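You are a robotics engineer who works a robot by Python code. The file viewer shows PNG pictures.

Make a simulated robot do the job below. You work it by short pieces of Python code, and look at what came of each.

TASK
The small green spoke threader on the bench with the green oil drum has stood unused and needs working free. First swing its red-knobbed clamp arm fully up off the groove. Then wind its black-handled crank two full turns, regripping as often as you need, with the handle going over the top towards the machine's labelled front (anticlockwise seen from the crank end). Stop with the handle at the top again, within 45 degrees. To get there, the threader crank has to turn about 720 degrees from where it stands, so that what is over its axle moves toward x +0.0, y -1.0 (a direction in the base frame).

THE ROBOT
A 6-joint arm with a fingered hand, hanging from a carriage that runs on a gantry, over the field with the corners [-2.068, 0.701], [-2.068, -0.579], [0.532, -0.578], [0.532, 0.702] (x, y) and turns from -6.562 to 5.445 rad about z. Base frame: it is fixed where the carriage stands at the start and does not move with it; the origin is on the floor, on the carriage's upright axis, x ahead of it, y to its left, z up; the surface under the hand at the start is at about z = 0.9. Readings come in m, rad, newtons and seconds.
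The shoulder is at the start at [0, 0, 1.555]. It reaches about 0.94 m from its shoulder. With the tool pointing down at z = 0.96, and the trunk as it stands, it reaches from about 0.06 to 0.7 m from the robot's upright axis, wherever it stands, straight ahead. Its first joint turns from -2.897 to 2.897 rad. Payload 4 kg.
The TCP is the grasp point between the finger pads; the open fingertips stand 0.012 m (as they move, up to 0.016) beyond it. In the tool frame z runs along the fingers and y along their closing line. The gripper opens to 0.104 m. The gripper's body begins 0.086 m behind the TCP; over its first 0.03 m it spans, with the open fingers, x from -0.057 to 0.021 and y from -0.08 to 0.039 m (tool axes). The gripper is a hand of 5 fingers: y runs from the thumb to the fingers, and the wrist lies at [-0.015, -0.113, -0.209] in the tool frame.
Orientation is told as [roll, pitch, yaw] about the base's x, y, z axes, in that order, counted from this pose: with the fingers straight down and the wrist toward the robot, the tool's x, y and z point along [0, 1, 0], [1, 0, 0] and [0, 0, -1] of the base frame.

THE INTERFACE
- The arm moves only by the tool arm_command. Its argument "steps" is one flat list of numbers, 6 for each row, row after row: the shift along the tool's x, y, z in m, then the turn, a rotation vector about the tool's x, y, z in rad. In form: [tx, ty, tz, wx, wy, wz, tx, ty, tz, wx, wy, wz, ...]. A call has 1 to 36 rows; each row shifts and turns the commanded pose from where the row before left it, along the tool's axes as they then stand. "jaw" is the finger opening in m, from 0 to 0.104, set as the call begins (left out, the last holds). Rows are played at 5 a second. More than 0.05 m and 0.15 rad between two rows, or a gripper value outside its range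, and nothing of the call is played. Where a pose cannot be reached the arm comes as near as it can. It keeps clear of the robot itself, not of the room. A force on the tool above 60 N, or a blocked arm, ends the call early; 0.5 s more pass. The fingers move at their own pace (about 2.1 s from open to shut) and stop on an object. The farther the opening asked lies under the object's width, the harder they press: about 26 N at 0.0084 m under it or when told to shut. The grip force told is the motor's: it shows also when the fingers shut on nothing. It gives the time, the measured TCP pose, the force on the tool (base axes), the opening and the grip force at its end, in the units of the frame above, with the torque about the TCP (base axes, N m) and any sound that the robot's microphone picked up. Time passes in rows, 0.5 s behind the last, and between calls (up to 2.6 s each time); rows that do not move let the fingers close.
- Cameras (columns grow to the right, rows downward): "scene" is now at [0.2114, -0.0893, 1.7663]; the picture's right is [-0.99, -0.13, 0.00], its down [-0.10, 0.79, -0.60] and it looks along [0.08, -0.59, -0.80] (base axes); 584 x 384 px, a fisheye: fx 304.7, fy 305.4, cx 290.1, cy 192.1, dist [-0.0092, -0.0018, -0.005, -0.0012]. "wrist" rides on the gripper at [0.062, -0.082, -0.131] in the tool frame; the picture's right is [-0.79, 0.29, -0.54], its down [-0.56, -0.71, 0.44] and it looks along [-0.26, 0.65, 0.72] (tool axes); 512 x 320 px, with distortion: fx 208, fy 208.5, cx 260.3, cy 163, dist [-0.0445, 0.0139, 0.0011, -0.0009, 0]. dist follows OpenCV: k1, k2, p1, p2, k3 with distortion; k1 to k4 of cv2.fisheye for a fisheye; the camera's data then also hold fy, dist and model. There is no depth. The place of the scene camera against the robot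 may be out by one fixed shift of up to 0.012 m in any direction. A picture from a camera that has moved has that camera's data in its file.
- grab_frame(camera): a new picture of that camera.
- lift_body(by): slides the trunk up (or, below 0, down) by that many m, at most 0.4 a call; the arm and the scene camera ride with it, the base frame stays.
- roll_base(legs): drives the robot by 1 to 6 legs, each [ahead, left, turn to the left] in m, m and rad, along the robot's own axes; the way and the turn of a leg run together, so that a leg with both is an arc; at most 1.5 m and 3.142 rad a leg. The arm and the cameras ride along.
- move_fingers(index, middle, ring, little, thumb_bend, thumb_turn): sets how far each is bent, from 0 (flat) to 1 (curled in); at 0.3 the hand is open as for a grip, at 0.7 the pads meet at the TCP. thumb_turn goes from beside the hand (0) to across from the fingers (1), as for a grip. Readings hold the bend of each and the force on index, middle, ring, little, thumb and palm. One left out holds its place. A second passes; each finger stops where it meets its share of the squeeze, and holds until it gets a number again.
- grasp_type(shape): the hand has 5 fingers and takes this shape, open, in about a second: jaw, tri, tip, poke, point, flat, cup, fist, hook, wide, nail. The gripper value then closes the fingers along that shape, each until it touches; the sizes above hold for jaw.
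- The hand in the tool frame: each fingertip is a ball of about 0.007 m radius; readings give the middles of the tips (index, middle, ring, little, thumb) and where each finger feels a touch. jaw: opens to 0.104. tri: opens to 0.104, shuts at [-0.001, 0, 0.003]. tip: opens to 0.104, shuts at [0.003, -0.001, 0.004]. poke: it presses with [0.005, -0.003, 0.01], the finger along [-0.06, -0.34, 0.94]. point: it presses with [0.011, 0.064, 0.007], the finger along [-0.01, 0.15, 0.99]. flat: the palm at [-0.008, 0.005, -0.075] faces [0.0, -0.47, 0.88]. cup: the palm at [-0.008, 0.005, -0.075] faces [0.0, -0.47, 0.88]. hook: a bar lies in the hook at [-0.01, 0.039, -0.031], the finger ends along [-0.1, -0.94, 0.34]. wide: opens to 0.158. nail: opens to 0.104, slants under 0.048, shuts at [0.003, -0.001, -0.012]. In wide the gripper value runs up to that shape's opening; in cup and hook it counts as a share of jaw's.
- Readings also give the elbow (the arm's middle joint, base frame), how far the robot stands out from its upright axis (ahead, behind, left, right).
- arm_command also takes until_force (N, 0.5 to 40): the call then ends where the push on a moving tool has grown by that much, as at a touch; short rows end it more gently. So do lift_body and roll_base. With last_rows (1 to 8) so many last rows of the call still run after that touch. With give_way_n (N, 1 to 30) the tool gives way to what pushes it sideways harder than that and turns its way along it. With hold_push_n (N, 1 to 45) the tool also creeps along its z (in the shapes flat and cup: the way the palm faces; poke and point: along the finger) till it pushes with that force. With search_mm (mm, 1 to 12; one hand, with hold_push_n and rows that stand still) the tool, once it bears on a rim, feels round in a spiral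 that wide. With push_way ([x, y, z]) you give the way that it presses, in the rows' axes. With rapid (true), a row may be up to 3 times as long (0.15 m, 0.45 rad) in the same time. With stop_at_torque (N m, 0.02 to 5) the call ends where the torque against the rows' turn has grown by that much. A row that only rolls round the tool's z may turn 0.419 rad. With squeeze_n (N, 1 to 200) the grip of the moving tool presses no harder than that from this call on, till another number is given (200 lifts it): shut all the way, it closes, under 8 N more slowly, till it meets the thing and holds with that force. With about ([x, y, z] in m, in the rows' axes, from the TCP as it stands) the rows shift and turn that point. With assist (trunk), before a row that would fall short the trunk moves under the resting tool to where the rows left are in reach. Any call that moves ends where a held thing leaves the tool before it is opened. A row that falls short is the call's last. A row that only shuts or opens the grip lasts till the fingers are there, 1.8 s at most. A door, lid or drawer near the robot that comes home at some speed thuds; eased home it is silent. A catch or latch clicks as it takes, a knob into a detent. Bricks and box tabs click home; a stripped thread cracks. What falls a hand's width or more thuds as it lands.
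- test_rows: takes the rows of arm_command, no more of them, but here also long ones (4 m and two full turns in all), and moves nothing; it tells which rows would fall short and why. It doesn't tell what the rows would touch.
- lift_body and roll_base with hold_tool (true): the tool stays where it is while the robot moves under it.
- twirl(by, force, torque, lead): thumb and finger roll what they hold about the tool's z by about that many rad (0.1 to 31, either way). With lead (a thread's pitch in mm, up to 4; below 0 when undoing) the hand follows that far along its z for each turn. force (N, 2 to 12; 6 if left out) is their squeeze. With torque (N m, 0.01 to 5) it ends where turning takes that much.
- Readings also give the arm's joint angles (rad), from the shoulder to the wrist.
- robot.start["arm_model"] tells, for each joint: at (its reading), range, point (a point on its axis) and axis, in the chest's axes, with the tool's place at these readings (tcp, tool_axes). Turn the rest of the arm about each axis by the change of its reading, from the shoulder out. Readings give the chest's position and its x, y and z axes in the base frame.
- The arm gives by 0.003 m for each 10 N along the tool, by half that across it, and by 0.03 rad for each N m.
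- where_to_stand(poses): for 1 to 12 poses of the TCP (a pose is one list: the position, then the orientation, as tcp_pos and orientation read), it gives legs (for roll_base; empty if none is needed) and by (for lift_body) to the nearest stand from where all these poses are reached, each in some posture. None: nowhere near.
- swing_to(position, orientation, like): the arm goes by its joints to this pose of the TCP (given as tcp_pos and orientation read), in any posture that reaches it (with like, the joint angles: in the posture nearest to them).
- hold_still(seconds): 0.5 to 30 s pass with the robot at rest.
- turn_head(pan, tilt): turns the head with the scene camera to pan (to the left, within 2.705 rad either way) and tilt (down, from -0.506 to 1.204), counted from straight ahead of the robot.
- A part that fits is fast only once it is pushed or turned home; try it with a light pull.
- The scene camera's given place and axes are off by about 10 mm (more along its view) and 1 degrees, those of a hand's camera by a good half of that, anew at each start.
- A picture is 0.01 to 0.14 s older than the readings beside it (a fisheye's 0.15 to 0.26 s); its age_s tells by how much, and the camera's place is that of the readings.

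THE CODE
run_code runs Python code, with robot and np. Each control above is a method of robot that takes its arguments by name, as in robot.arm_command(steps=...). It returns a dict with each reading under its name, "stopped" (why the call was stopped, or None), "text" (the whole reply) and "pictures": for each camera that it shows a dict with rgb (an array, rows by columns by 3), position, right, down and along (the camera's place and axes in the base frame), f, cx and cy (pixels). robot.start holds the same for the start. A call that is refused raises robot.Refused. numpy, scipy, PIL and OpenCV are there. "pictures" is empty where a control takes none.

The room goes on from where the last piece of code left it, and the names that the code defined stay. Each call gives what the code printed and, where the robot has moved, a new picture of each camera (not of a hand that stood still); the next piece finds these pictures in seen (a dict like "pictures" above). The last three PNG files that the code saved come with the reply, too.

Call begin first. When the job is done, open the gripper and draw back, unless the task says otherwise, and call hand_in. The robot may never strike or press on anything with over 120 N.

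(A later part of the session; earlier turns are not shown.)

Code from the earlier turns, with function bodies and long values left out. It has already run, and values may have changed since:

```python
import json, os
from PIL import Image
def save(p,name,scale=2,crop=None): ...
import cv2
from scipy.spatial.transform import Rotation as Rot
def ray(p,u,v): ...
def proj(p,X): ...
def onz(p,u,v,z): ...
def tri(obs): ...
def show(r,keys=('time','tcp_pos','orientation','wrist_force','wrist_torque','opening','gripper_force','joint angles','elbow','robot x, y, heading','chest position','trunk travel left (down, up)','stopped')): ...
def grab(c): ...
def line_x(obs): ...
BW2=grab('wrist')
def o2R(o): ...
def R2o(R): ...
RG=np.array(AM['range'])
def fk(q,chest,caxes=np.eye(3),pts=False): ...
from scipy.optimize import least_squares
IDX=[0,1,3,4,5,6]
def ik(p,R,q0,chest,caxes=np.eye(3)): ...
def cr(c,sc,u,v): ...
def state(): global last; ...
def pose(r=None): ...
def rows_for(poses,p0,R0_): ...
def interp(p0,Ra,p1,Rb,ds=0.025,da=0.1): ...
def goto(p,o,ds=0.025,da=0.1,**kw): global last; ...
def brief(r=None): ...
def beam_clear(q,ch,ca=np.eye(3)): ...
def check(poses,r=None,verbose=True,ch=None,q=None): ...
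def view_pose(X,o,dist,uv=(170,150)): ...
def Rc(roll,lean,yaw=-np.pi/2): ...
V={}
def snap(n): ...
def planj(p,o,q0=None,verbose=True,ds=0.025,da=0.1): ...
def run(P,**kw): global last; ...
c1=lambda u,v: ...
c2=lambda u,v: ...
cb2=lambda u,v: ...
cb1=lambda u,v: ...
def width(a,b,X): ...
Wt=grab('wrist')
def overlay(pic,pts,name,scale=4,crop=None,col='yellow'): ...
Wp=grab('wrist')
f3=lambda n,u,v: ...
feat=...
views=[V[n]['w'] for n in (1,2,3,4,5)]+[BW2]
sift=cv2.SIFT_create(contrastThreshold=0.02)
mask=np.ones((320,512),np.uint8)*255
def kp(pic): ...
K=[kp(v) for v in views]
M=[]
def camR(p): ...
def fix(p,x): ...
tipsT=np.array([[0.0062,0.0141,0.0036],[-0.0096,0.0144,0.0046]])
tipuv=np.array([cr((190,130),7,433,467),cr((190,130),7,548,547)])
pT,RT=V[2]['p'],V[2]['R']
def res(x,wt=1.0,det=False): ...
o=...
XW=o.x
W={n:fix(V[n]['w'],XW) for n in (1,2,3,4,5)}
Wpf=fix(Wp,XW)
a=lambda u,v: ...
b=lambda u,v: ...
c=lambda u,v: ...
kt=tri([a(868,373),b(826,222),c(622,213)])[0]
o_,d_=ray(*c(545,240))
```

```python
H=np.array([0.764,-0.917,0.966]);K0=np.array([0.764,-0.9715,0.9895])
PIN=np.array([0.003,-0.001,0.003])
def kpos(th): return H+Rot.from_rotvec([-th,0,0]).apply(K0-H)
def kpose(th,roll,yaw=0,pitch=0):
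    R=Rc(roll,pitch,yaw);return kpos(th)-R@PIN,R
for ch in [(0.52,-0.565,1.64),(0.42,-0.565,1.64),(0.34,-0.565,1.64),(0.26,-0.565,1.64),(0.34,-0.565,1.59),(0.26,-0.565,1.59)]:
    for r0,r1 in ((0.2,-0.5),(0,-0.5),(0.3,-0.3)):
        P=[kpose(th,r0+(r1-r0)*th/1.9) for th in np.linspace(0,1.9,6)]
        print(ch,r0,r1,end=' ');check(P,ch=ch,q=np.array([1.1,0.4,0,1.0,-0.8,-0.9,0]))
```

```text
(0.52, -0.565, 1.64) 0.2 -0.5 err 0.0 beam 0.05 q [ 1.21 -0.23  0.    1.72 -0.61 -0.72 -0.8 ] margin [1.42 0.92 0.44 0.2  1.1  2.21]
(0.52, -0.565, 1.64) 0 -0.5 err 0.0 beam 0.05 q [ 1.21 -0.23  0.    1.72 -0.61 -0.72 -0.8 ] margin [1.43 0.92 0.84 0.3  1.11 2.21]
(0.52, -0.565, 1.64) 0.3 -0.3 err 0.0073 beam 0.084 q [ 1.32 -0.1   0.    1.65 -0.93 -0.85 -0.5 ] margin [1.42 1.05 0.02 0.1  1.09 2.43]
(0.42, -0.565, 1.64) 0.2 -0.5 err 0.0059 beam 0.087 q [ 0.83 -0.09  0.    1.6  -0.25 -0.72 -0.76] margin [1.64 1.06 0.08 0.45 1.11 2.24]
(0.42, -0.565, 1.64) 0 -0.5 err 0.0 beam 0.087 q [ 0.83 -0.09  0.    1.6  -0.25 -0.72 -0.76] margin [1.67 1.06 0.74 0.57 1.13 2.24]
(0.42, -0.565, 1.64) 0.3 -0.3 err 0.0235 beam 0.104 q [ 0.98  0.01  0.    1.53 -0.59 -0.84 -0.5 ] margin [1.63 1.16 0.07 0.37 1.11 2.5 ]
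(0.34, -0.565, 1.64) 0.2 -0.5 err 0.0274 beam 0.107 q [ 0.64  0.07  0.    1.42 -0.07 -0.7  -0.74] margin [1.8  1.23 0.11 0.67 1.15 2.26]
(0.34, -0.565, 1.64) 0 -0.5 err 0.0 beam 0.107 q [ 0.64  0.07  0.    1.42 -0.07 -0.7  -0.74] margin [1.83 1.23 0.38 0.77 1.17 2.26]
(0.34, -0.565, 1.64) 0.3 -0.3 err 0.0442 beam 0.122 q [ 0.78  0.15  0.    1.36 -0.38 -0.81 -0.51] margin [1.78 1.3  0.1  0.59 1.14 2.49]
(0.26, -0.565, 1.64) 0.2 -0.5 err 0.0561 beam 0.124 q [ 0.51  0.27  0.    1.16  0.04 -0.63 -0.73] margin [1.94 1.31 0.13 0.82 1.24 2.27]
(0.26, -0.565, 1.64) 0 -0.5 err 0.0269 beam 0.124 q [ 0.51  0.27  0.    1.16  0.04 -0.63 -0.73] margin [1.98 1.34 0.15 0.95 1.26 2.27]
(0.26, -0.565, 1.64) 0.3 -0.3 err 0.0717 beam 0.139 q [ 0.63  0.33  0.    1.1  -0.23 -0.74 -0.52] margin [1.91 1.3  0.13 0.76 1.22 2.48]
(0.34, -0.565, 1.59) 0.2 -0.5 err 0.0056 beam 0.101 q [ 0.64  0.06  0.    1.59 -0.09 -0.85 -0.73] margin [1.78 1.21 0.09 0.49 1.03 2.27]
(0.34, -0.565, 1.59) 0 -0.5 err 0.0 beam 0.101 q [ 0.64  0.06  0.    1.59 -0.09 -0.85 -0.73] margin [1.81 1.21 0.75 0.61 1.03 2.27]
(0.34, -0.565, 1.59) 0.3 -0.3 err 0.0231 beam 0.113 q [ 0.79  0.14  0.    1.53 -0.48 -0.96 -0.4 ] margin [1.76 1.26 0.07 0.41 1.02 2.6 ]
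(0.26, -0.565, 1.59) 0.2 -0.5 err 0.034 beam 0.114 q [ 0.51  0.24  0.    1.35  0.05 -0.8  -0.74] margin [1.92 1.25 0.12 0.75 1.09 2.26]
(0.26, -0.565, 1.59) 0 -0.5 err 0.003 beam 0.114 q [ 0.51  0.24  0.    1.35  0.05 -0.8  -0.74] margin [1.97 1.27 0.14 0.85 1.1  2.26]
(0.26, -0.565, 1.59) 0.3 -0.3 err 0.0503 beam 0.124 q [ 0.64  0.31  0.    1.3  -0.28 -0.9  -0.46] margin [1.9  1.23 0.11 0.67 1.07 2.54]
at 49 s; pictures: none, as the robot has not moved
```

```python
last=robot.roll_base(legs=[[-0.175,-0.005,0]],hold_tool=True); show(last)
last=robot.lift_body(by=-0.02,hold_tool=True)
robot.grasp_type(shape='tip'); last=robot.arm_command(steps=[0]*6*3,jaw=0.05)
p,R=kpose(0,0)
P=planj(p+[0,0,0.06],R); print(np.array([x[0] for x in P]))
run(P); state(); show(last)
snap(6)
def ring(c,r,ax=2,n=16):
    a=np.linspace(0,2*np.pi,n,endpoint=False);P=np.zeros((n,3));i=[k for k in range(3) if k!=ax]
    P[:,i[0]]=r*np.cos(a);P[:,i[1]]=r*np.sin(a);return P+c
overlay(fix(V[6]['w'],XW),np.vstack([ring(kt,0.01),H,last['tcp_pos']+np.array(last['fingertips'])[[0,4]]@pose()[1].T]),'a.png',5,(100,130,330,320))
```

```text
time : 52.7
tcp_pos : [0.7765, -0.9698, 1.088]
orientation : [-0.002, 0.102, -1.199]
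wrist_force : [0.8, 0.9, 0.0]
wrist_torque : [-0.02, -0.01, 0.02]
opening : 0.1008
gripper_force : 0.1
joint angles : [0.585, 0.452, 0.0, 1.208, 0.712, -1.098, -0.117]
elbow : [0.5064, -0.6739, 1.3187]
robot x, y, heading : [0.337, -0.5638, -0.0]
chest position : [0.3389, -0.5667, 1.6396]
trunk travel left (down, up) : [-0.59, 0.008]
stopped : None
n 13 qb [ 1.05  0.57  0.    0.91 -0.96 -0.88 -0.12] beam 0.146 lo [ 0.765  -1.0204  1.0525] hi [ 0.7949 -0.9698  1.0863]
[[ 0.7799 -0.984   1.0845]
 [ 0.7838 -0.9959  1.0823]
 [ 0.7874 -1.0056  1.0795]
 [ 0.7905 -1.0129  1.0764]
 [ 0.7929 -1.0178  1.0729]
 [ 0.7944 -1.0203  1.0692]
 [ 0.7949 -1.0204  1.0654]
 [ 0.794  -1.0181  1.0619]
 [ 0.7918 -1.0135  1.0586]
 [ 0.7879 -1.0067  1.0558]
 [ 0.7822 -0.9978  1.0538]
 [ 0.7746 -0.987   1.0526]
 [ 0.765  -0.9745  1.0525]]
time : 60.3
tcp_pos : [0.766, -0.9728, 1.0517]
orientation : [0.001, 0.0, -0.002]
wrist_force : [0.4, 0.3, -0.5]
wrist_torque : [-0.02, 0.0, -0.03]
opening : 0.0507
gripper_force : 0.1
joint angles : [1.049, 0.571, 0.0, 0.908, -0.955, -0.876, -0.124]
elbow : [0.4555, -0.7717, 1.3236]
robot x, y, heading : [0.337, -0.5638, -0.0]
chest position : [0.339, -0.5668, 1.6196]
trunk travel left (down, up) : [-0.57, 0.028]
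stopped : None
at 60 s; pictures: scene, wrist, a.png
```

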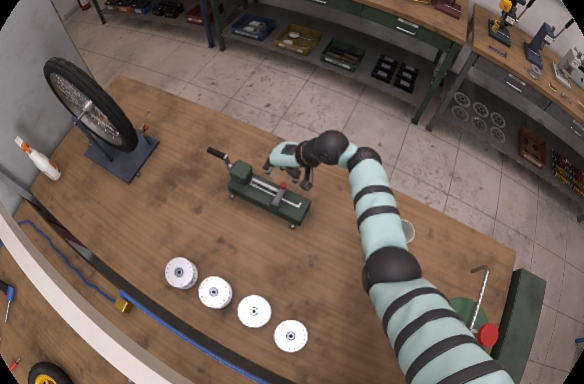

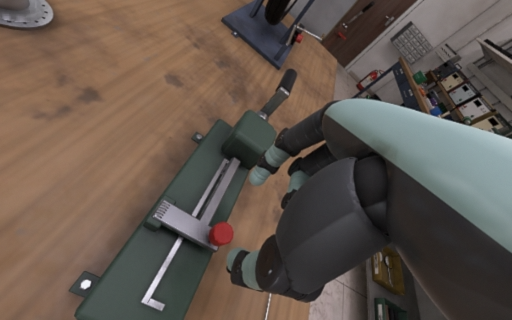

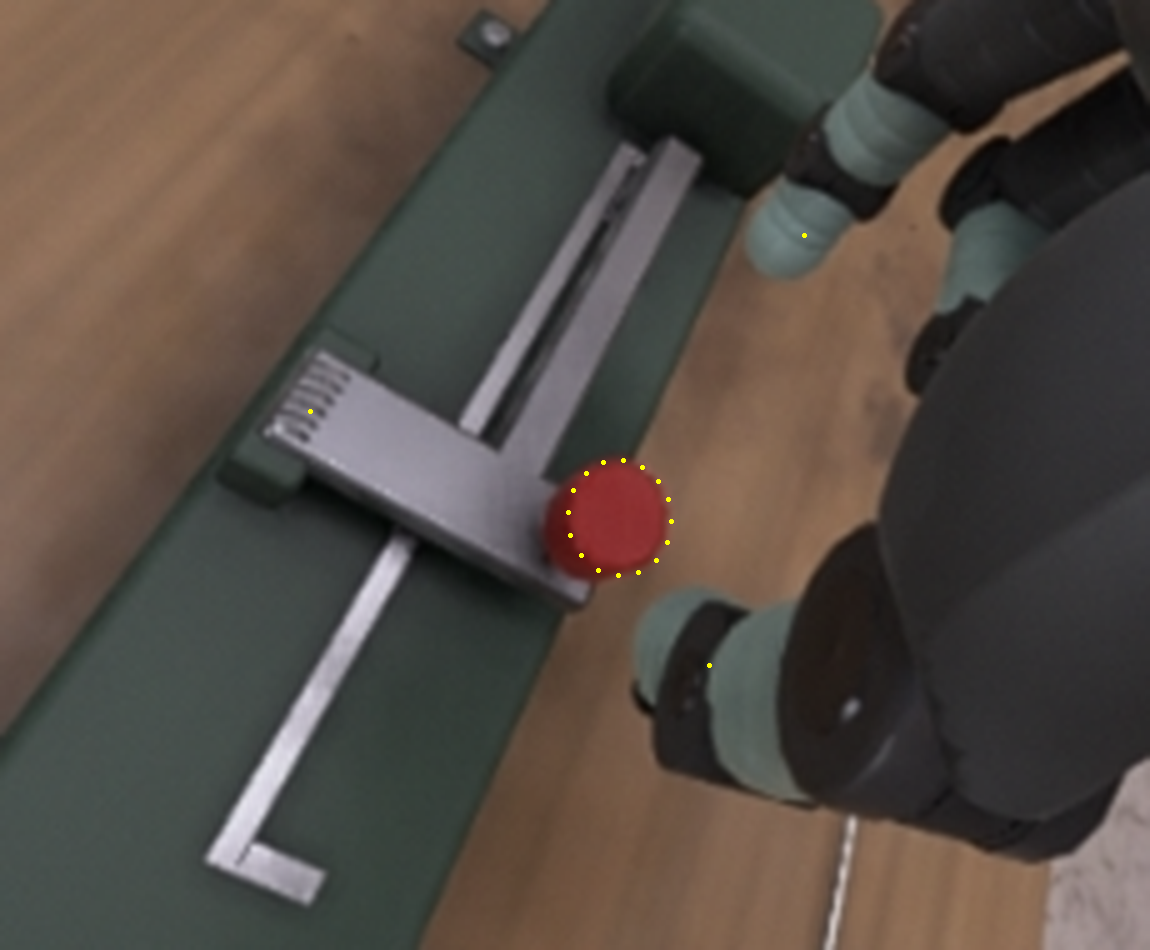

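```python
def goto(p,o,ds=0.025,da=0.1,**kw):
    p0,Ra=pose(); Rb=o2R(o) if np.ndim(o)==1 else o
    P=interp(p0,Ra,np.array(p,float),Rb,ds,da)
    e,Q=check(P,verbose=False)
    assert e<0.003,('unreachable',e,Q[-1])
    return run(P,**kw)
def check(poses,r=None,verbose=True,ch=None,q=None):
    r=r or last
    q=np.array(r['joint angles']) if q is None else q
    ch=np.array(r['chest position']) if ch is None else np.array(ch);ca=r['chest axes'];worst=0;Q=[];cl=9
    for p,R in poses:
        q,e=ik(p,R,q,ch,ca);worst=max(worst,e);Q.append(q);cl=min(cl,beam_clear(q,ch,ca))
    Q=np.array(Q);mg=np.minimum(Q[:,IDX]-RG[IDX,0],RG[IDX,1]-Q[:,IDX]).min(0)
    if verbose: print('err',round(worst,4),'beam',round(cl,3),'q',Q[-1].round(2),'margin',mg.round(2))
    if cl<0.09: worst=max(worst,1)
    return worst,Q
p,R=kpose(0,0)
goto(p+[0,0,0.001],R,ds=0.008,until_force=4,jaw=0.04); brief()
state(); brief(); print(last['fingertips'])
snap(7)
overlay(fix(V[7]['w'],XW),np.vstack([ring(kt,0.01),H,last['tcp_pos']+np.array(last['fingertips'])[[0,4]]@pose()[1].T]),'a.png',5,(100,100,330,300))
```

```text
t 63.1 p [0.7655, -0.9759, 0.9931] o [0.001, 0.0, -0.002] F [0.4, -0.2, 0.2] T [-0.03, -0.01, 0.0] open 0.0386 grip 0.0 ff [0.0, 0.1, 0.0, 0.0, 0.0, 0.1] stop None
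t 63.6 p [0.7652, -0.9757, 0.9928] o [0.001, 0.0, -0.002] F [-0.8, -0.3, -0.6] T [-0.03, 0.01, 0.03] open 0.0386 grip 0.0 ff [0.1, 0.1, 0.0, 0.1, 0.0, 0.1] stop None
[[0.0077, 0.025, 0.0039], [-0.01, -0.004, -0.0465], [-0.0247, -0.0065, -0.0548], [-0.0429, -0.0096, -0.0617], [0.0003, -0.0279, 0.003]]
at 64 s; pictures: scene, wrist, a.png
```

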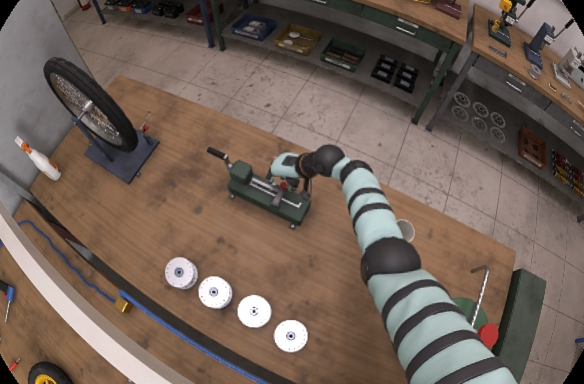

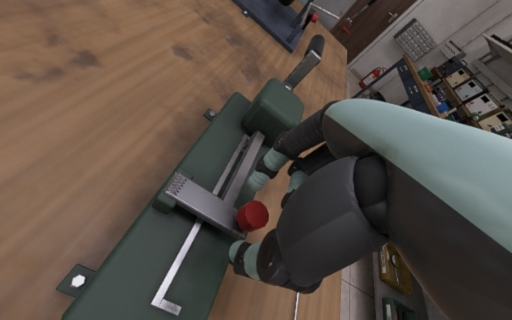

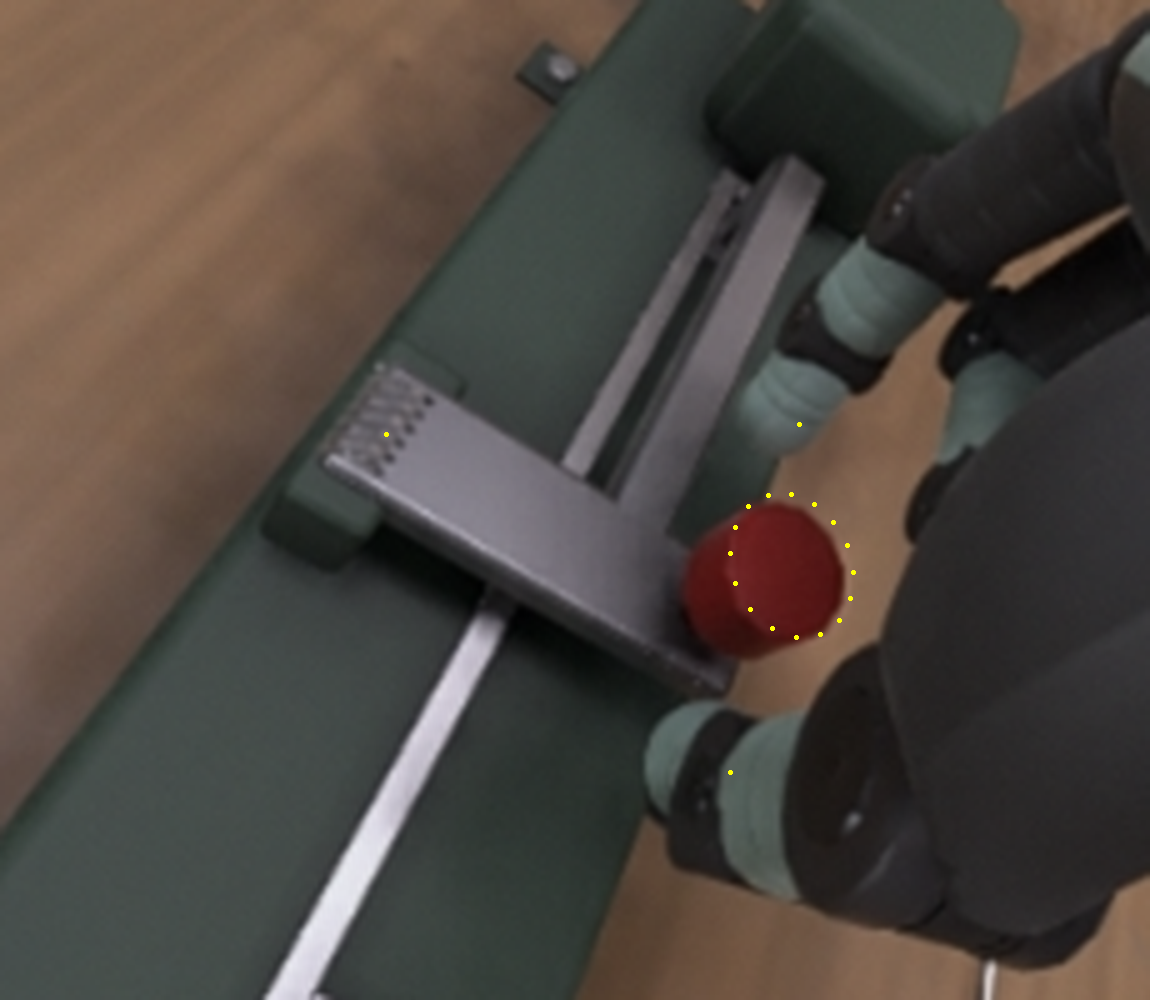

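```python
last=robot.arm_command(steps=[0]*6*6,jaw=0.0,squeeze_n=12); print(last['text'])
snap(8)
save(V[8]['w'],'a.png',5,(100,100,330,300))
```

```text
time: 66.2
tcp_pos: [0.7653, -0.9754, 0.9926]
orientation: [0.001, 0.0, -0.002]
wrist_force: [-0.1, 0.7, 0.3]
mean force: [0.15, 0.31, 0.03]
wrist_torque: [-0.02, 0.0, -0.02]
opening: 0.0148
gripper_force: 5.5
shape: tip
bend: [0.67, 1.0, 1.0, 1.0, 0.61, 1.0]
finger forces: [5.6, 0.1, 0.0, 0.0, 4.9, 0.0]
fingertips: [[0.0055, 0.0111, 0.0038], [-0.01, -0.0033, -0.0571], [-0.0272, -0.006, -0.0635], [-0.0436, -0.0081, -0.0701], [-0.0014, -0.0178, 0.0021]]
touch: [[0.0049, 0.0059, 0.0046], -, -, -, [0.001, -0.0123, 0.0031]]
joint angles: [1.031, 0.62, 0.0, 0.618, -0.754, -0.714, -0.379]
elbow: [0.4638, -0.7848, 1.3371]
joints allow a turn about the tool's z of: [1.745, 0.0]
trunk travel left (down, up): [-0.57, 0.028]
robot x, y, heading: [0.337, -0.5638, -0.0]
stands out: [0.47, 0.097, 0.099, 0.472]
chest position: [0.339, -0.5667, 1.6196]
chest axes: [[1.0, -0.0042, 0.0], [0.0042, 1.0, 0.0001], [0.0, -0.0001, 1.0]]
head pan, tilt: [-1.098, 1.148]
at 66 s; pictures: scene, wrist, a.png
```

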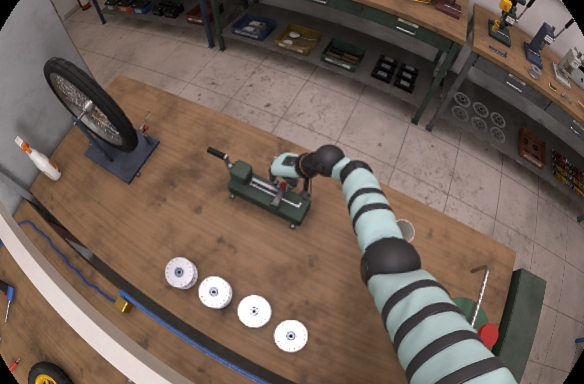

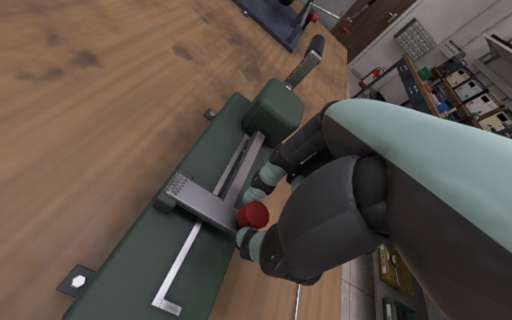

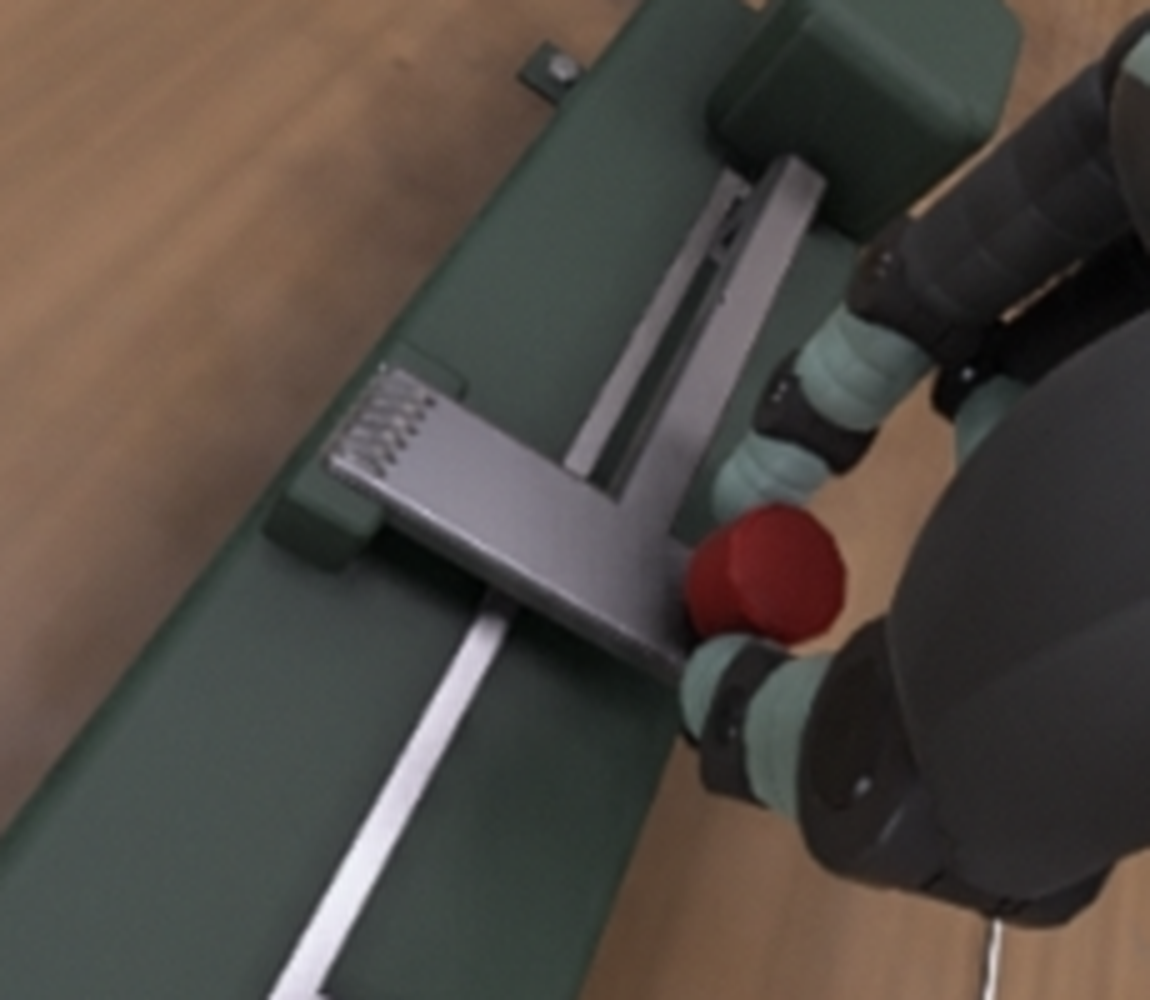

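```python
last=robot.arm_command(steps=[0]*6*4); brief()
pg,Rg=pose(); PINt=np.array([0.003,-0.003,0.004]); Kg=pg+Rg@PINt; print(Kg)
cmd=(pg,Rg)
def kp2(th):
    k=H+Rot.from_rotvec([-th,0,0]).apply(Kg-H); R=Rot.from_rotvec([-0.5*min(th,1.9)/1.9,0,0]).as_matrix()@Rg
    return k-R@PINt,R
def runc(P,**kw):
    global last,cmd
    rows=rows_for(P,*cmd)
    last=robot.arm_command(steps=[float(x) for x in rows.ravel()],**kw)
    cmd=P[-1]
    return last
th=0
def swing(to,n=5,**kw):
    global th
    runc([kp2(t) for t in np.linspace(th,to,n+1)[1:]],**kw); th=to
    F=np.array(last['wrist_force']);k=Rot.from_rotvec([-th,0,0]).apply(Kg-H);k[0]=0;k/=np.linalg.norm(k);t=np.cross([-1,0,0],k)
    print('th',round(np.degrees(th)),'Frad',round(F@k,1),'Ftan',round(F@t,1),'lag',pose()[0]-cmd[0],'touch',last.get('touch')); brief()
    return F
for d in (8,20,35):
    F=swing(np.radians(d),n=4)
    if np.linalg.norm(F)>10 or last['stopped']: break
snap(9); save(V[9]['w'],'a.png',5,(100,100,330,300))
```

```text
t 67.1 p [0.7653, -0.9754, 0.9926] o [0.001, 0.0, -0.002] F [-0.2, 0.4, -0.3] T [0.01, -0.03, -0.02] open 0.0148 grip 5.2 ff [5.6, 0.1, 0.0, 0.0, 5.0, 0.0] stop None
    touch: [[0.0054, 0.0063, 0.0036], -, -, -, [0.0005, -0.0125, 0.0025]]
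[ 0.7623 -0.9724  0.9886]
th 8 Frad -0.7 Ftan -3.5 lag [-0.0009 -0.     -0.0002] touch [[0.0052, 0.0058, 0.0042], None, None, None, [0.0009, -0.0118, 0.0026]]
t 68.2 p [0.7644, -0.9716, 1.0] o [-0.033, 0.0, 0.002] F [-0.7, -1.2, -3.4] T [-0.06, -0.02, -0.05] open 0.014 grip 11.9 ff [9.7, 0.0, 0.1, 0.1, 10.0, 0.0] stop None
    touch: [[0.0052, 0.0058, 0.0042], -, -, -, [0.0009, -0.0118, 0.0026]]
th 20 Frad 0.8 Ftan -1.4 lag [-0.001   0.0011  0.0008] touch [[0.0057, 0.0072, 0.0042], None, None, None, [-0.0003, -0.0122, 0.0024]]
t 69.3 p [0.7643, -0.9628, 1.0112] o [-0.095, 0.002, -0.001] F [-1.1, -1.6, -0.5] T [-0.01, 0.05, -0.04] open 0.0139 grip 12.4 ff [10.6, 0.0, 0.1, 0.1, 11.3, 0.0] stop None
    touch: [[0.0057, 0.0072, 0.0042], -, -, -, [-0.0003, -0.0122, 0.0024]]
th 35 Frad 0.8 Ftan -2.1 lag [-0.0013 -0.0008  0.0005] touch [[0.0055, 0.0058, 0.0048], None, None, None, [0.0012, -0.0118, 0.0033]]
t 70.6 p [0.764, -0.9525, 1.0212] o [-0.164, 0.002, 0.002] F [-0.3, -2.2, -0.5] T [-0.06, 0.04, 0.01] open 0.0135 grip 11.8 ff [8.9, 0.0, 0.0, 0.0, 10.2, 0.0] stop None
    touch: [[0.0055, 0.0058, 0.0048], -, -, -, [0.0012, -0.0118, 0.0033]]
at 71 s; pictures: scene, wrist, a.png
```

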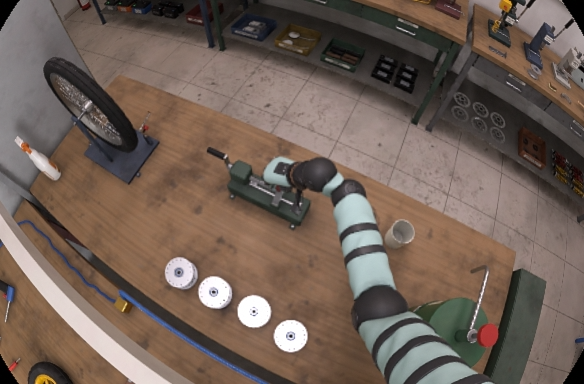

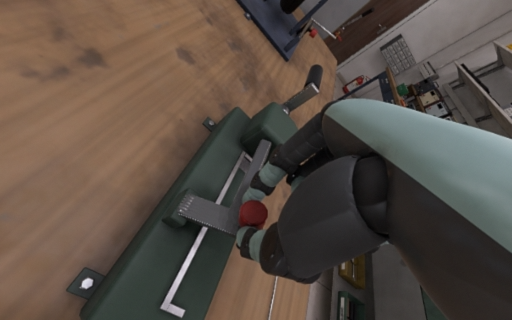

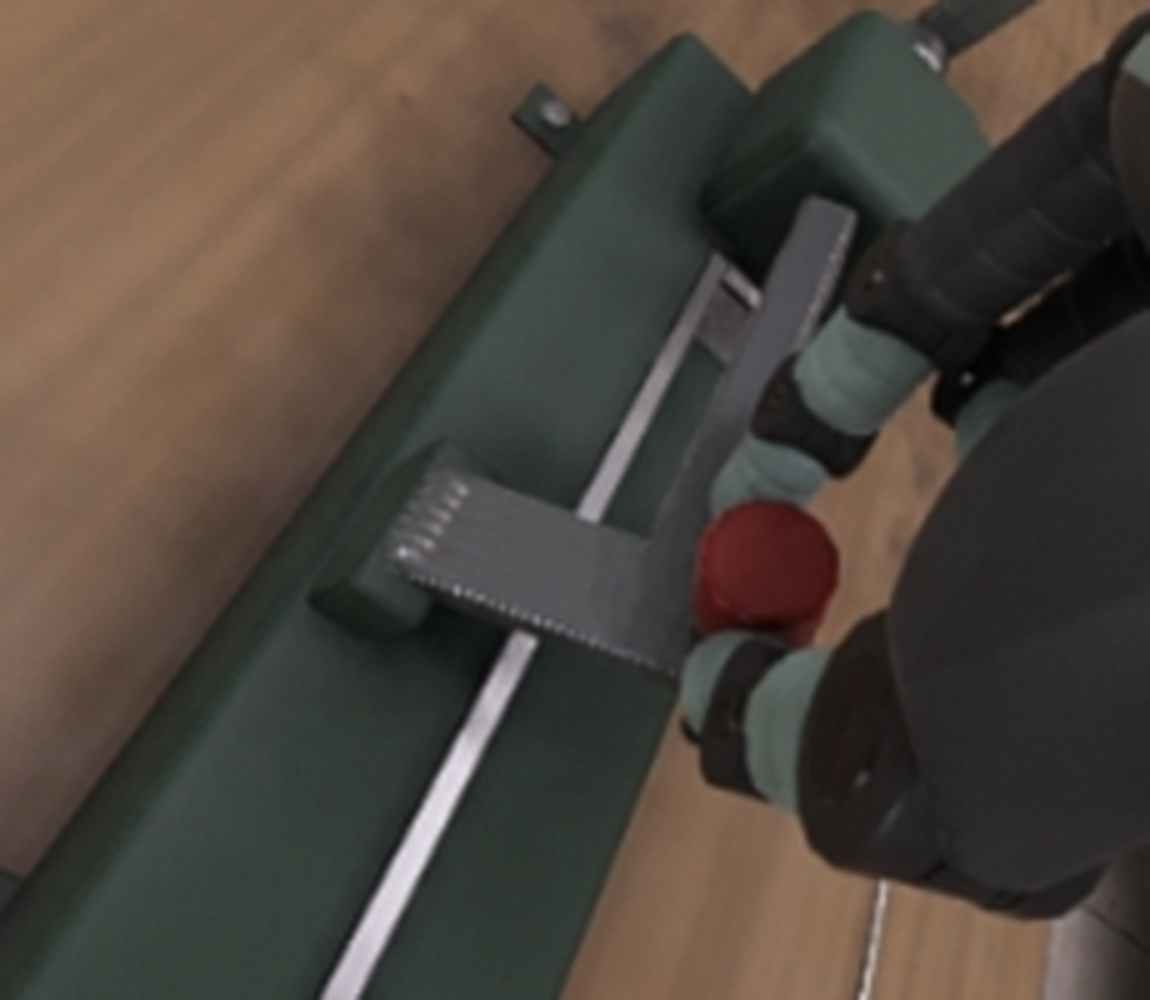

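```python
for d in (48,58,66,72,78,83,88):
    F=swing(np.radians(d),n=3)
    if np.linalg.norm(F)>6 or last['stopped'] or last['opening']<0.008: break
snap(10); save(V[10]['w'],'a.png',5,(100,100,330,300))
```

```text
th 48 Frad 1.9 Ftan -2.6 lag [-0.0009 -0.0004  0.0005] touch [[0.0057, 0.0067, 0.0041], None, None, None, [0.0006, -0.0117, 0.0031]]
t 71.8 p [0.7644, -0.9397, 1.0273] o [-0.221, 0.002, 0.001] F [-1.4, -3.1, 0.9] T [-0.1, 0.06, -0.05] open 0.0133 grip 11.8 ff [10.5, 0.0, 0.0, 0.0, 12.0, 0.0] stop None
    touch: [[0.0057, 0.0067, 0.0041], -, -, -, [0.0006, -0.0117, 0.0031]]
th 58 Frad 0.5 Ftan -1.7 lag [0.0002 0.0008 0.001 ] touch [[0.006, 0.0075, 0.0039], None, None, None, [0.0, -0.0126, 0.0029]]
t 72.9 p [0.7655, -0.9282, 1.0306] o [-0.267, -0.002, -0.004] F [-2.7, -1.8, 0.2] T [-0.11, 0.1, -0.03] open 0.0133 grip 12.0 ff [10.6, 0.1, 0.1, 0.0, 12.8, 0.1] stop None
    touch: [[0.006, 0.0075, 0.0039], -, -, -, [0.0, -0.0126, 0.0029]]
th 66 Frad 0.1 Ftan -2.3 lag [-0.0004 -0.0006  0.0003] touch [[0.0058, 0.0064, 0.0038], None, None, None, [0.0001, -0.0127, 0.0029]]
t 74.0 p [0.7649, -0.9212, 1.0308] o [-0.302, 0.001, 0.003] F [-2.0, -2.3, 0.0] T [-0.09, 0.05, -0.05] open 0.0133 grip 11.9 ff [10.6, 0.1, 0.0, 0.0, 12.8, 0.0] stop None
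    touch: [[0.0058, 0.0064, 0.0038], -, -, -, [0.0001, -0.0127, 0.0029]]
th 72 Frad -1.6 Ftan -1.9 lag [-0.0011 -0.0001 -0.0002] touch [[0.0063, 0.0071, 0.0039], None, None, None, [-0.0005, -0.0122, 0.0027]]
t 74.8 p [0.7642, -0.9143, 1.0302] o [-0.332, 0.004, -0.002] F [-0.7, -2.0, -1.5] T [-0.09, 0.09, -0.07] open 0.0132 grip 11.9 ff [11.3, 0.0, 0.0, 0.0, 11.4, 0.1] stop None
    touch: [[0.0063, 0.0071, 0.0039], -, -, -, [-0.0005, -0.0122, 0.0027]]
th 78 Frad -0.9 Ftan -7.5 lag [-0.002  -0.0037  0.0011] touch [[0.0058, 0.0066, 0.004], None, None, None, [-0.001, -0.0129, 0.0035]]
t 75.9 p [0.7633, -0.9115, 1.0308] o [-0.361, -0.005, -0.004] F [-1.9, -7.5, 0.4] T [-0.07, -0.01, -0.03] open 0.0125 grip 11.7 ff [10.5, 0.1, 0.1, 0.0, 11.6, 0.0] stop None
    touch: [[0.0058, 0.0066, 0.004], -, -, -, [-0.001, -0.0129, 0.0035]]
at 76 s; pictures: scene, wrist, a.png
```

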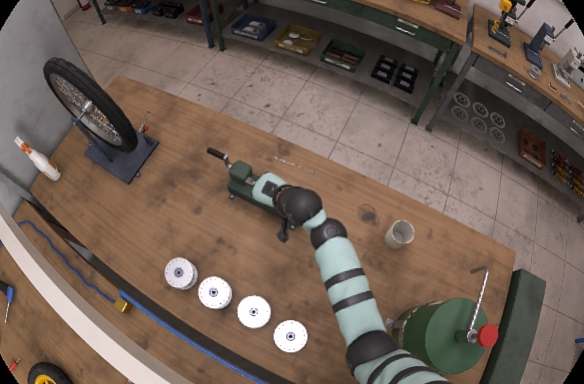

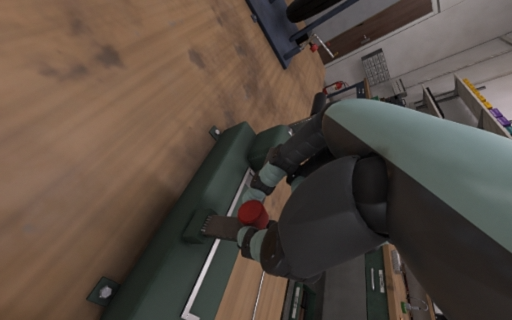

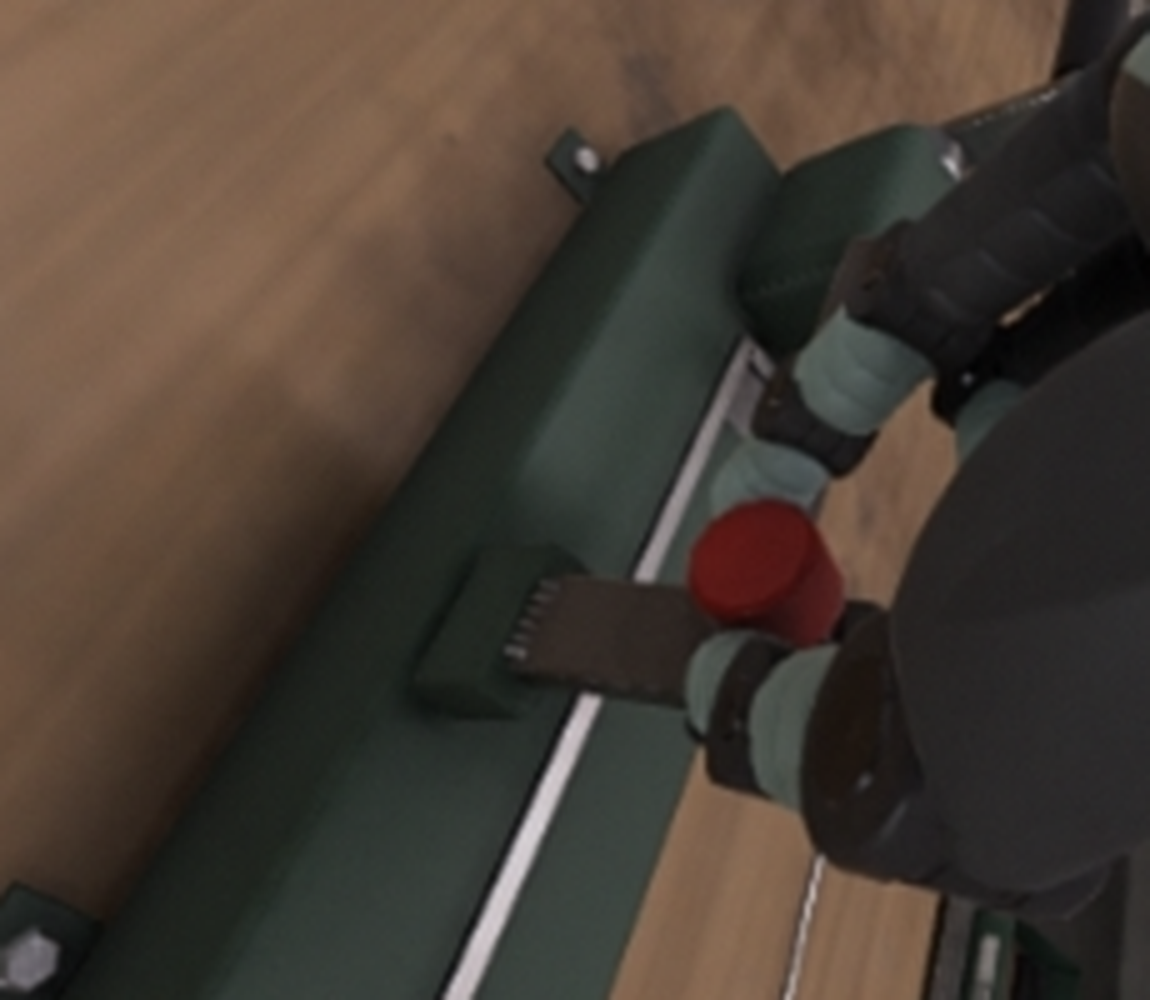

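```python
F=swing(np.radians(80.5),n=3)
pk=pose()[0]+pose()[1]@PINt; v=pk-H; v0=Kg-H
print('angle by hand',np.degrees(np.arctan2(v[2],-v[1])-np.arctan2(v0[2],-v0[1])))
snap(11)
F=swing(np.radians(77),n=2)
save(V[11]['w'],'a.png',5,(100,100,330,300))
```

```text
th 80 Frad -2.1 Ftan -9.6 lag [ 0.     -0.0042  0.0014] touch [[0.0061, 0.007, 0.004], None, None, None, [-0.0017, -0.0119, 0.0027]]
t 76.6 p [0.7653, -0.9094, 1.0306] o [-0.375, -0.002, -0.004] F [-1.2, -9.8, 0.1] T [-0.08, 0.05, -0.04] open 0.0125 grip 11.9 ff [9.9, 0.1, 0.0, 0.0, 11.2, 0.0] stop None
    touch: [[0.0061, 0.007, 0.004], -, -, -, [-0.0017, -0.0119, 0.0027]]
angle by hand 76.30599940574638
th 77 Frad -1.4 Ftan -6.0 lag [-0.0005 -0.0021  0.0016] touch [[0.0058, 0.0075, 0.0035], None, None, None, [-0.0013, -0.012, 0.0023]]
t 77.2 p [0.7648, -0.911, 1.0314] o [-0.361, 0.0, -0.006] F [-0.8, -6.1, -0.4] T [-0.07, 0.02, 0.01] open 0.0124 grip 11.5 ff [10.5, 0.0, 0.0, 0.0, 11.4, 0.1] stop None
    touch: [[0.0058, 0.0075, 0.0035], -, -, -, [-0.0013, -0.012, 0.0023]]
at 77 s; pictures: scene, wrist, a.png
```

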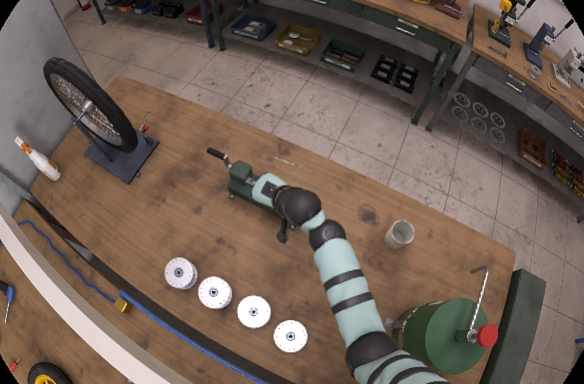

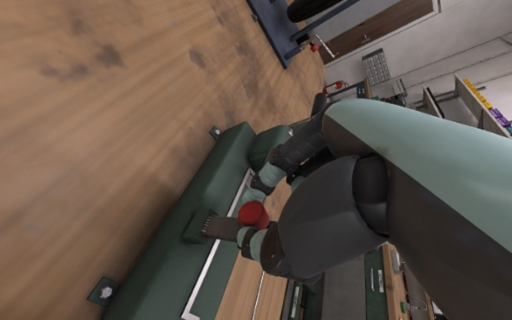

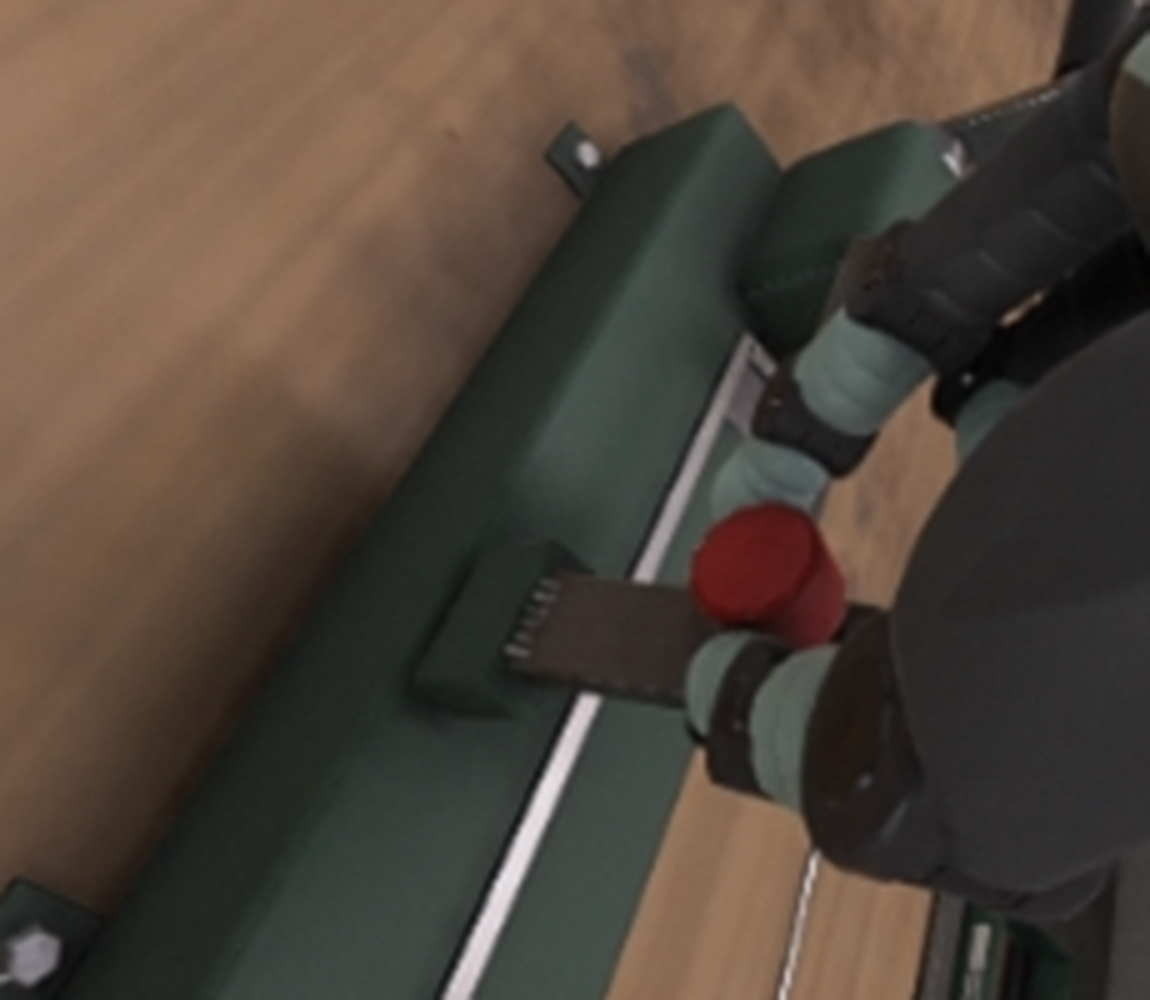

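```python
last=robot.arm_command(steps=[0]*6*6,jaw=0.045); brief()
snap(12)
p,R=pose()
goto(p+np.array([0,0.008,0.07]),R,ds=0.012,until_force=4); brief()
last=robot.hold_still(seconds=2); snap(13)
def clamp_pts(th):
    P=np.vstack([ring(kt,0.01),[[0.7724,-0.9805,0.9707],[0.755,-0.9805,0.9707],[0.863,-0.9574,0.9715],[0.7727,-0.9524,0.970]]])
    return H+Rot.from_rotvec([-th,0,0]).apply(P-H)
overlay(fix(V[13]['w'],XW),clamp_pts(np.radians(74.5)),'a.png',5,(100,100,330,320))
```

```text
t 80.2 p [0.7648, -0.911, 1.0301] o [-0.358, -0.002, -0.006] F [-0.4, 0.1, -0.1] T [-0.05, -0.05, 0.03] open 0.0447 grip 0.0 ff [0.0, 0.0, 0.0, 0.0, 0.0, 0.0] stop None
t 83.5 p [0.765, -0.8997, 1.1001] o [-0.359, 0.0, -0.005] F [-0.6, -0.2, -0.4] T [-0.02, -0.01, 0.03] open 0.0447 grip 0.1 ff [0.0, 0.0, 0.0, 0.0, 0.0, 0.0] stop None
at 86 s; pictures: scene, wrist, a.png
```

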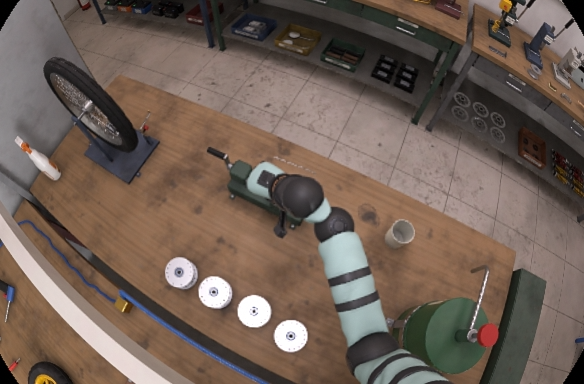

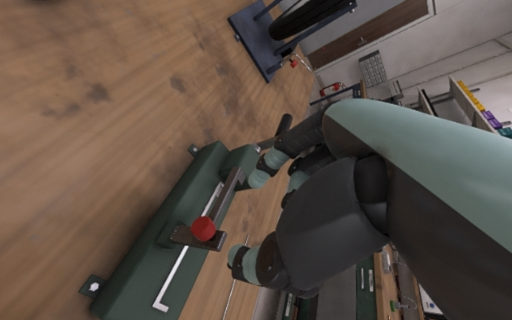

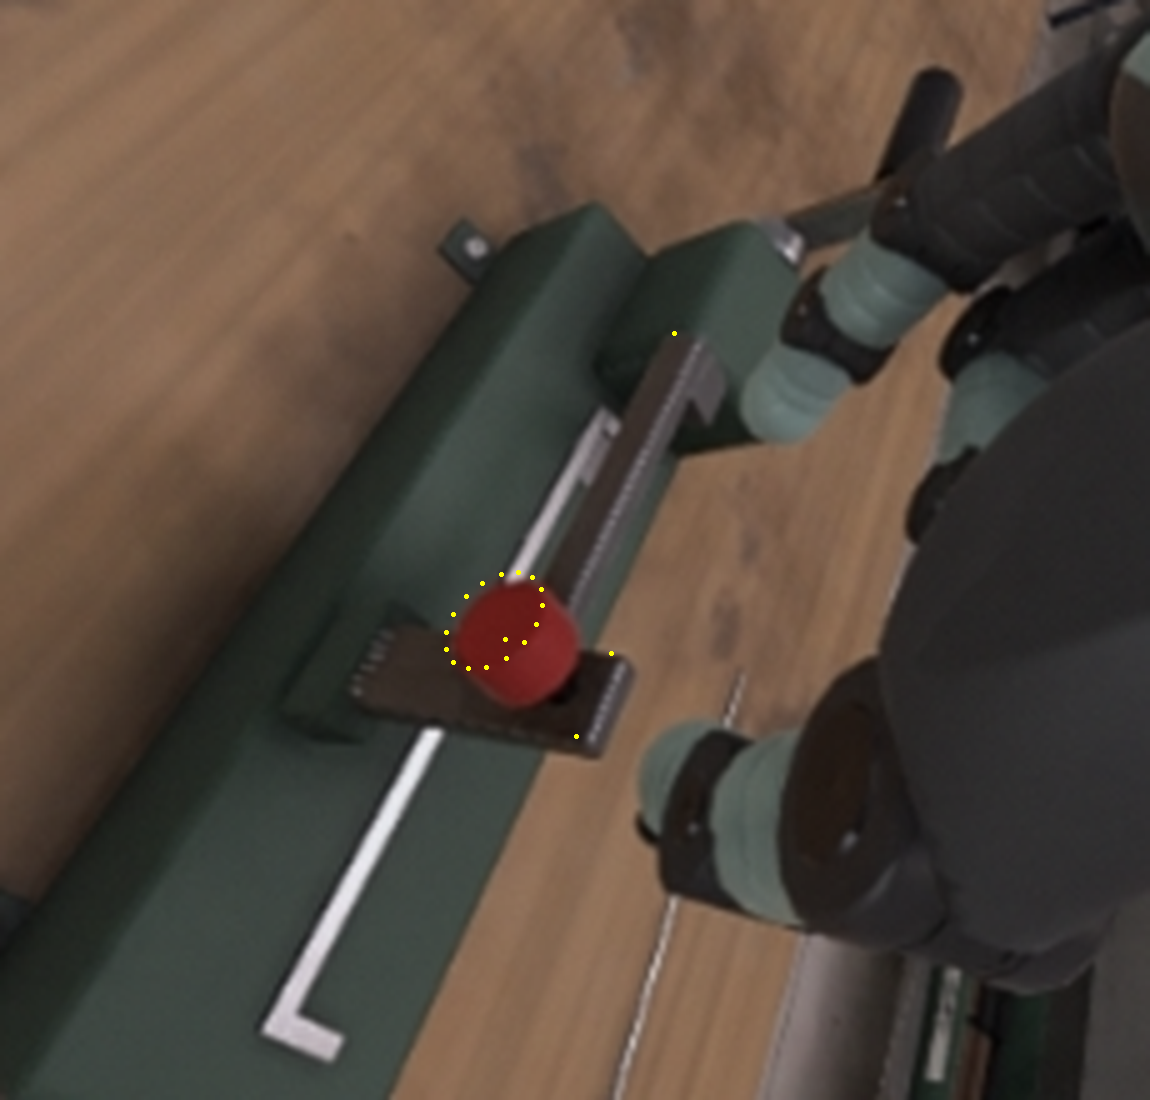

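```python
def redc(pic,near,rad=28):
    im=pic['rgb'].astype(float);m=(im[...,0]>2.0*im[...,1])&(im[...,0]>1.8*im[...,2])&(im[...,0]>45)
    u0,v0=proj(pic,near)[0];vv,uu=np.nonzero(m);k=np.hypot(uu-u0,vv-v0)<rad
    return uu[k].mean(),vv[k].mean(),k.sum()
def kang(pic,guess):
    u,v,n=redc(pic,kpos(np.radians(guess)))
    best=min(np.arange(-10,110,0.1),key=lambda a:np.linalg.norm(proj(pic,kpos(np.radians(a)))[0]-[u,v]))
    return round(best,1),n,proj(pic,kpos(np.radians(best)))[0]-[u,v]
for n,g in ((6,0),(7,0),(10,74),(11,74),(12,74),(13,74)): print(n,kang(fix(V[n]['w'],XW),g))
ims=[Image.fromarray(V[n]['w']['rgb']).crop((170,160,310,280)).resize((700,600),Image.LANCZOS) for n in (11,12)]
Image.fromarray(np.hstack([np.array(i) for i in ims])).save('a.png')
```

```text
6 (np.float64(1.7), np.int64(447), array([0.0363, 0.0027]))
7 (np.float64(-1.7), np.int64(727), array([0.6498, 0.2588]))
10 (np.float64(75.5), np.int64(606), array([-1.353 ,  1.6339]))
11 (np.float64(74.3), np.int64(604), array([-0.8571,  1.0184]))
12 (np.float64(72.8), np.int64(725), array([ 0.7149, -0.8892]))
13 (np.float64(72.8), np.int64(454), array([ 0.2452, -0.2872]))
at 86 s; pictures: a.png
```

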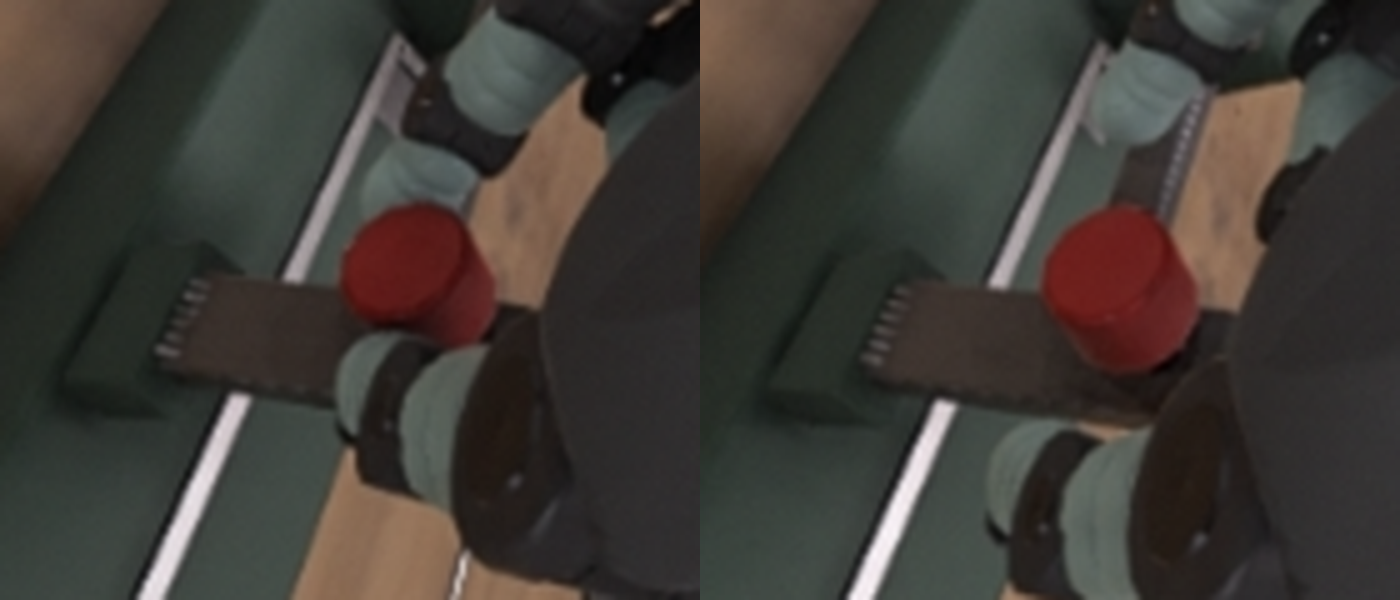

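```python
def sheet(items,name,size=500,half=40):
    ims=[]
    for pic,c,pts in items:
        u,v=proj(pic,c)[0];crop=(int(u)-half,int(v)-half,int(u)+half,int(v)+half)
        overlay(pic,pts,'_t.png',size/(2*half),crop);ims.append(np.array(Image.open('_t.png')))
    os.remove('_t.png')
    while len(ims)%3: ims.append(np.zeros_like(ims[0]))
    Image.fromarray(np.vstack([np.hstack(ims[i:i+3]) for i in range(0,len(ims),3)])).save(name)
AXc=np.array([0,-0.9575,0.983]);HD=np.array([0,-0.958,1.0335])
pts=np.vstack([ring(AXc+[0.937,0,0],0.0115,0),ring(AXc+[0.947,0,0],0.0115,0),ring(HD+[0.953,0,0],0.009,0),ring(HD+[1.013,0,0],0.009,0)])
sheet([(W[n],[0.965,-0.958,1.01],pts) for n in (1,2,3,4,5)]+[(fix(V[7]['w'],XW),[0.965,-0.958,1.01],pts)],'a.png',520,48)
```

```text
at 86 s; pictures: a.png
```

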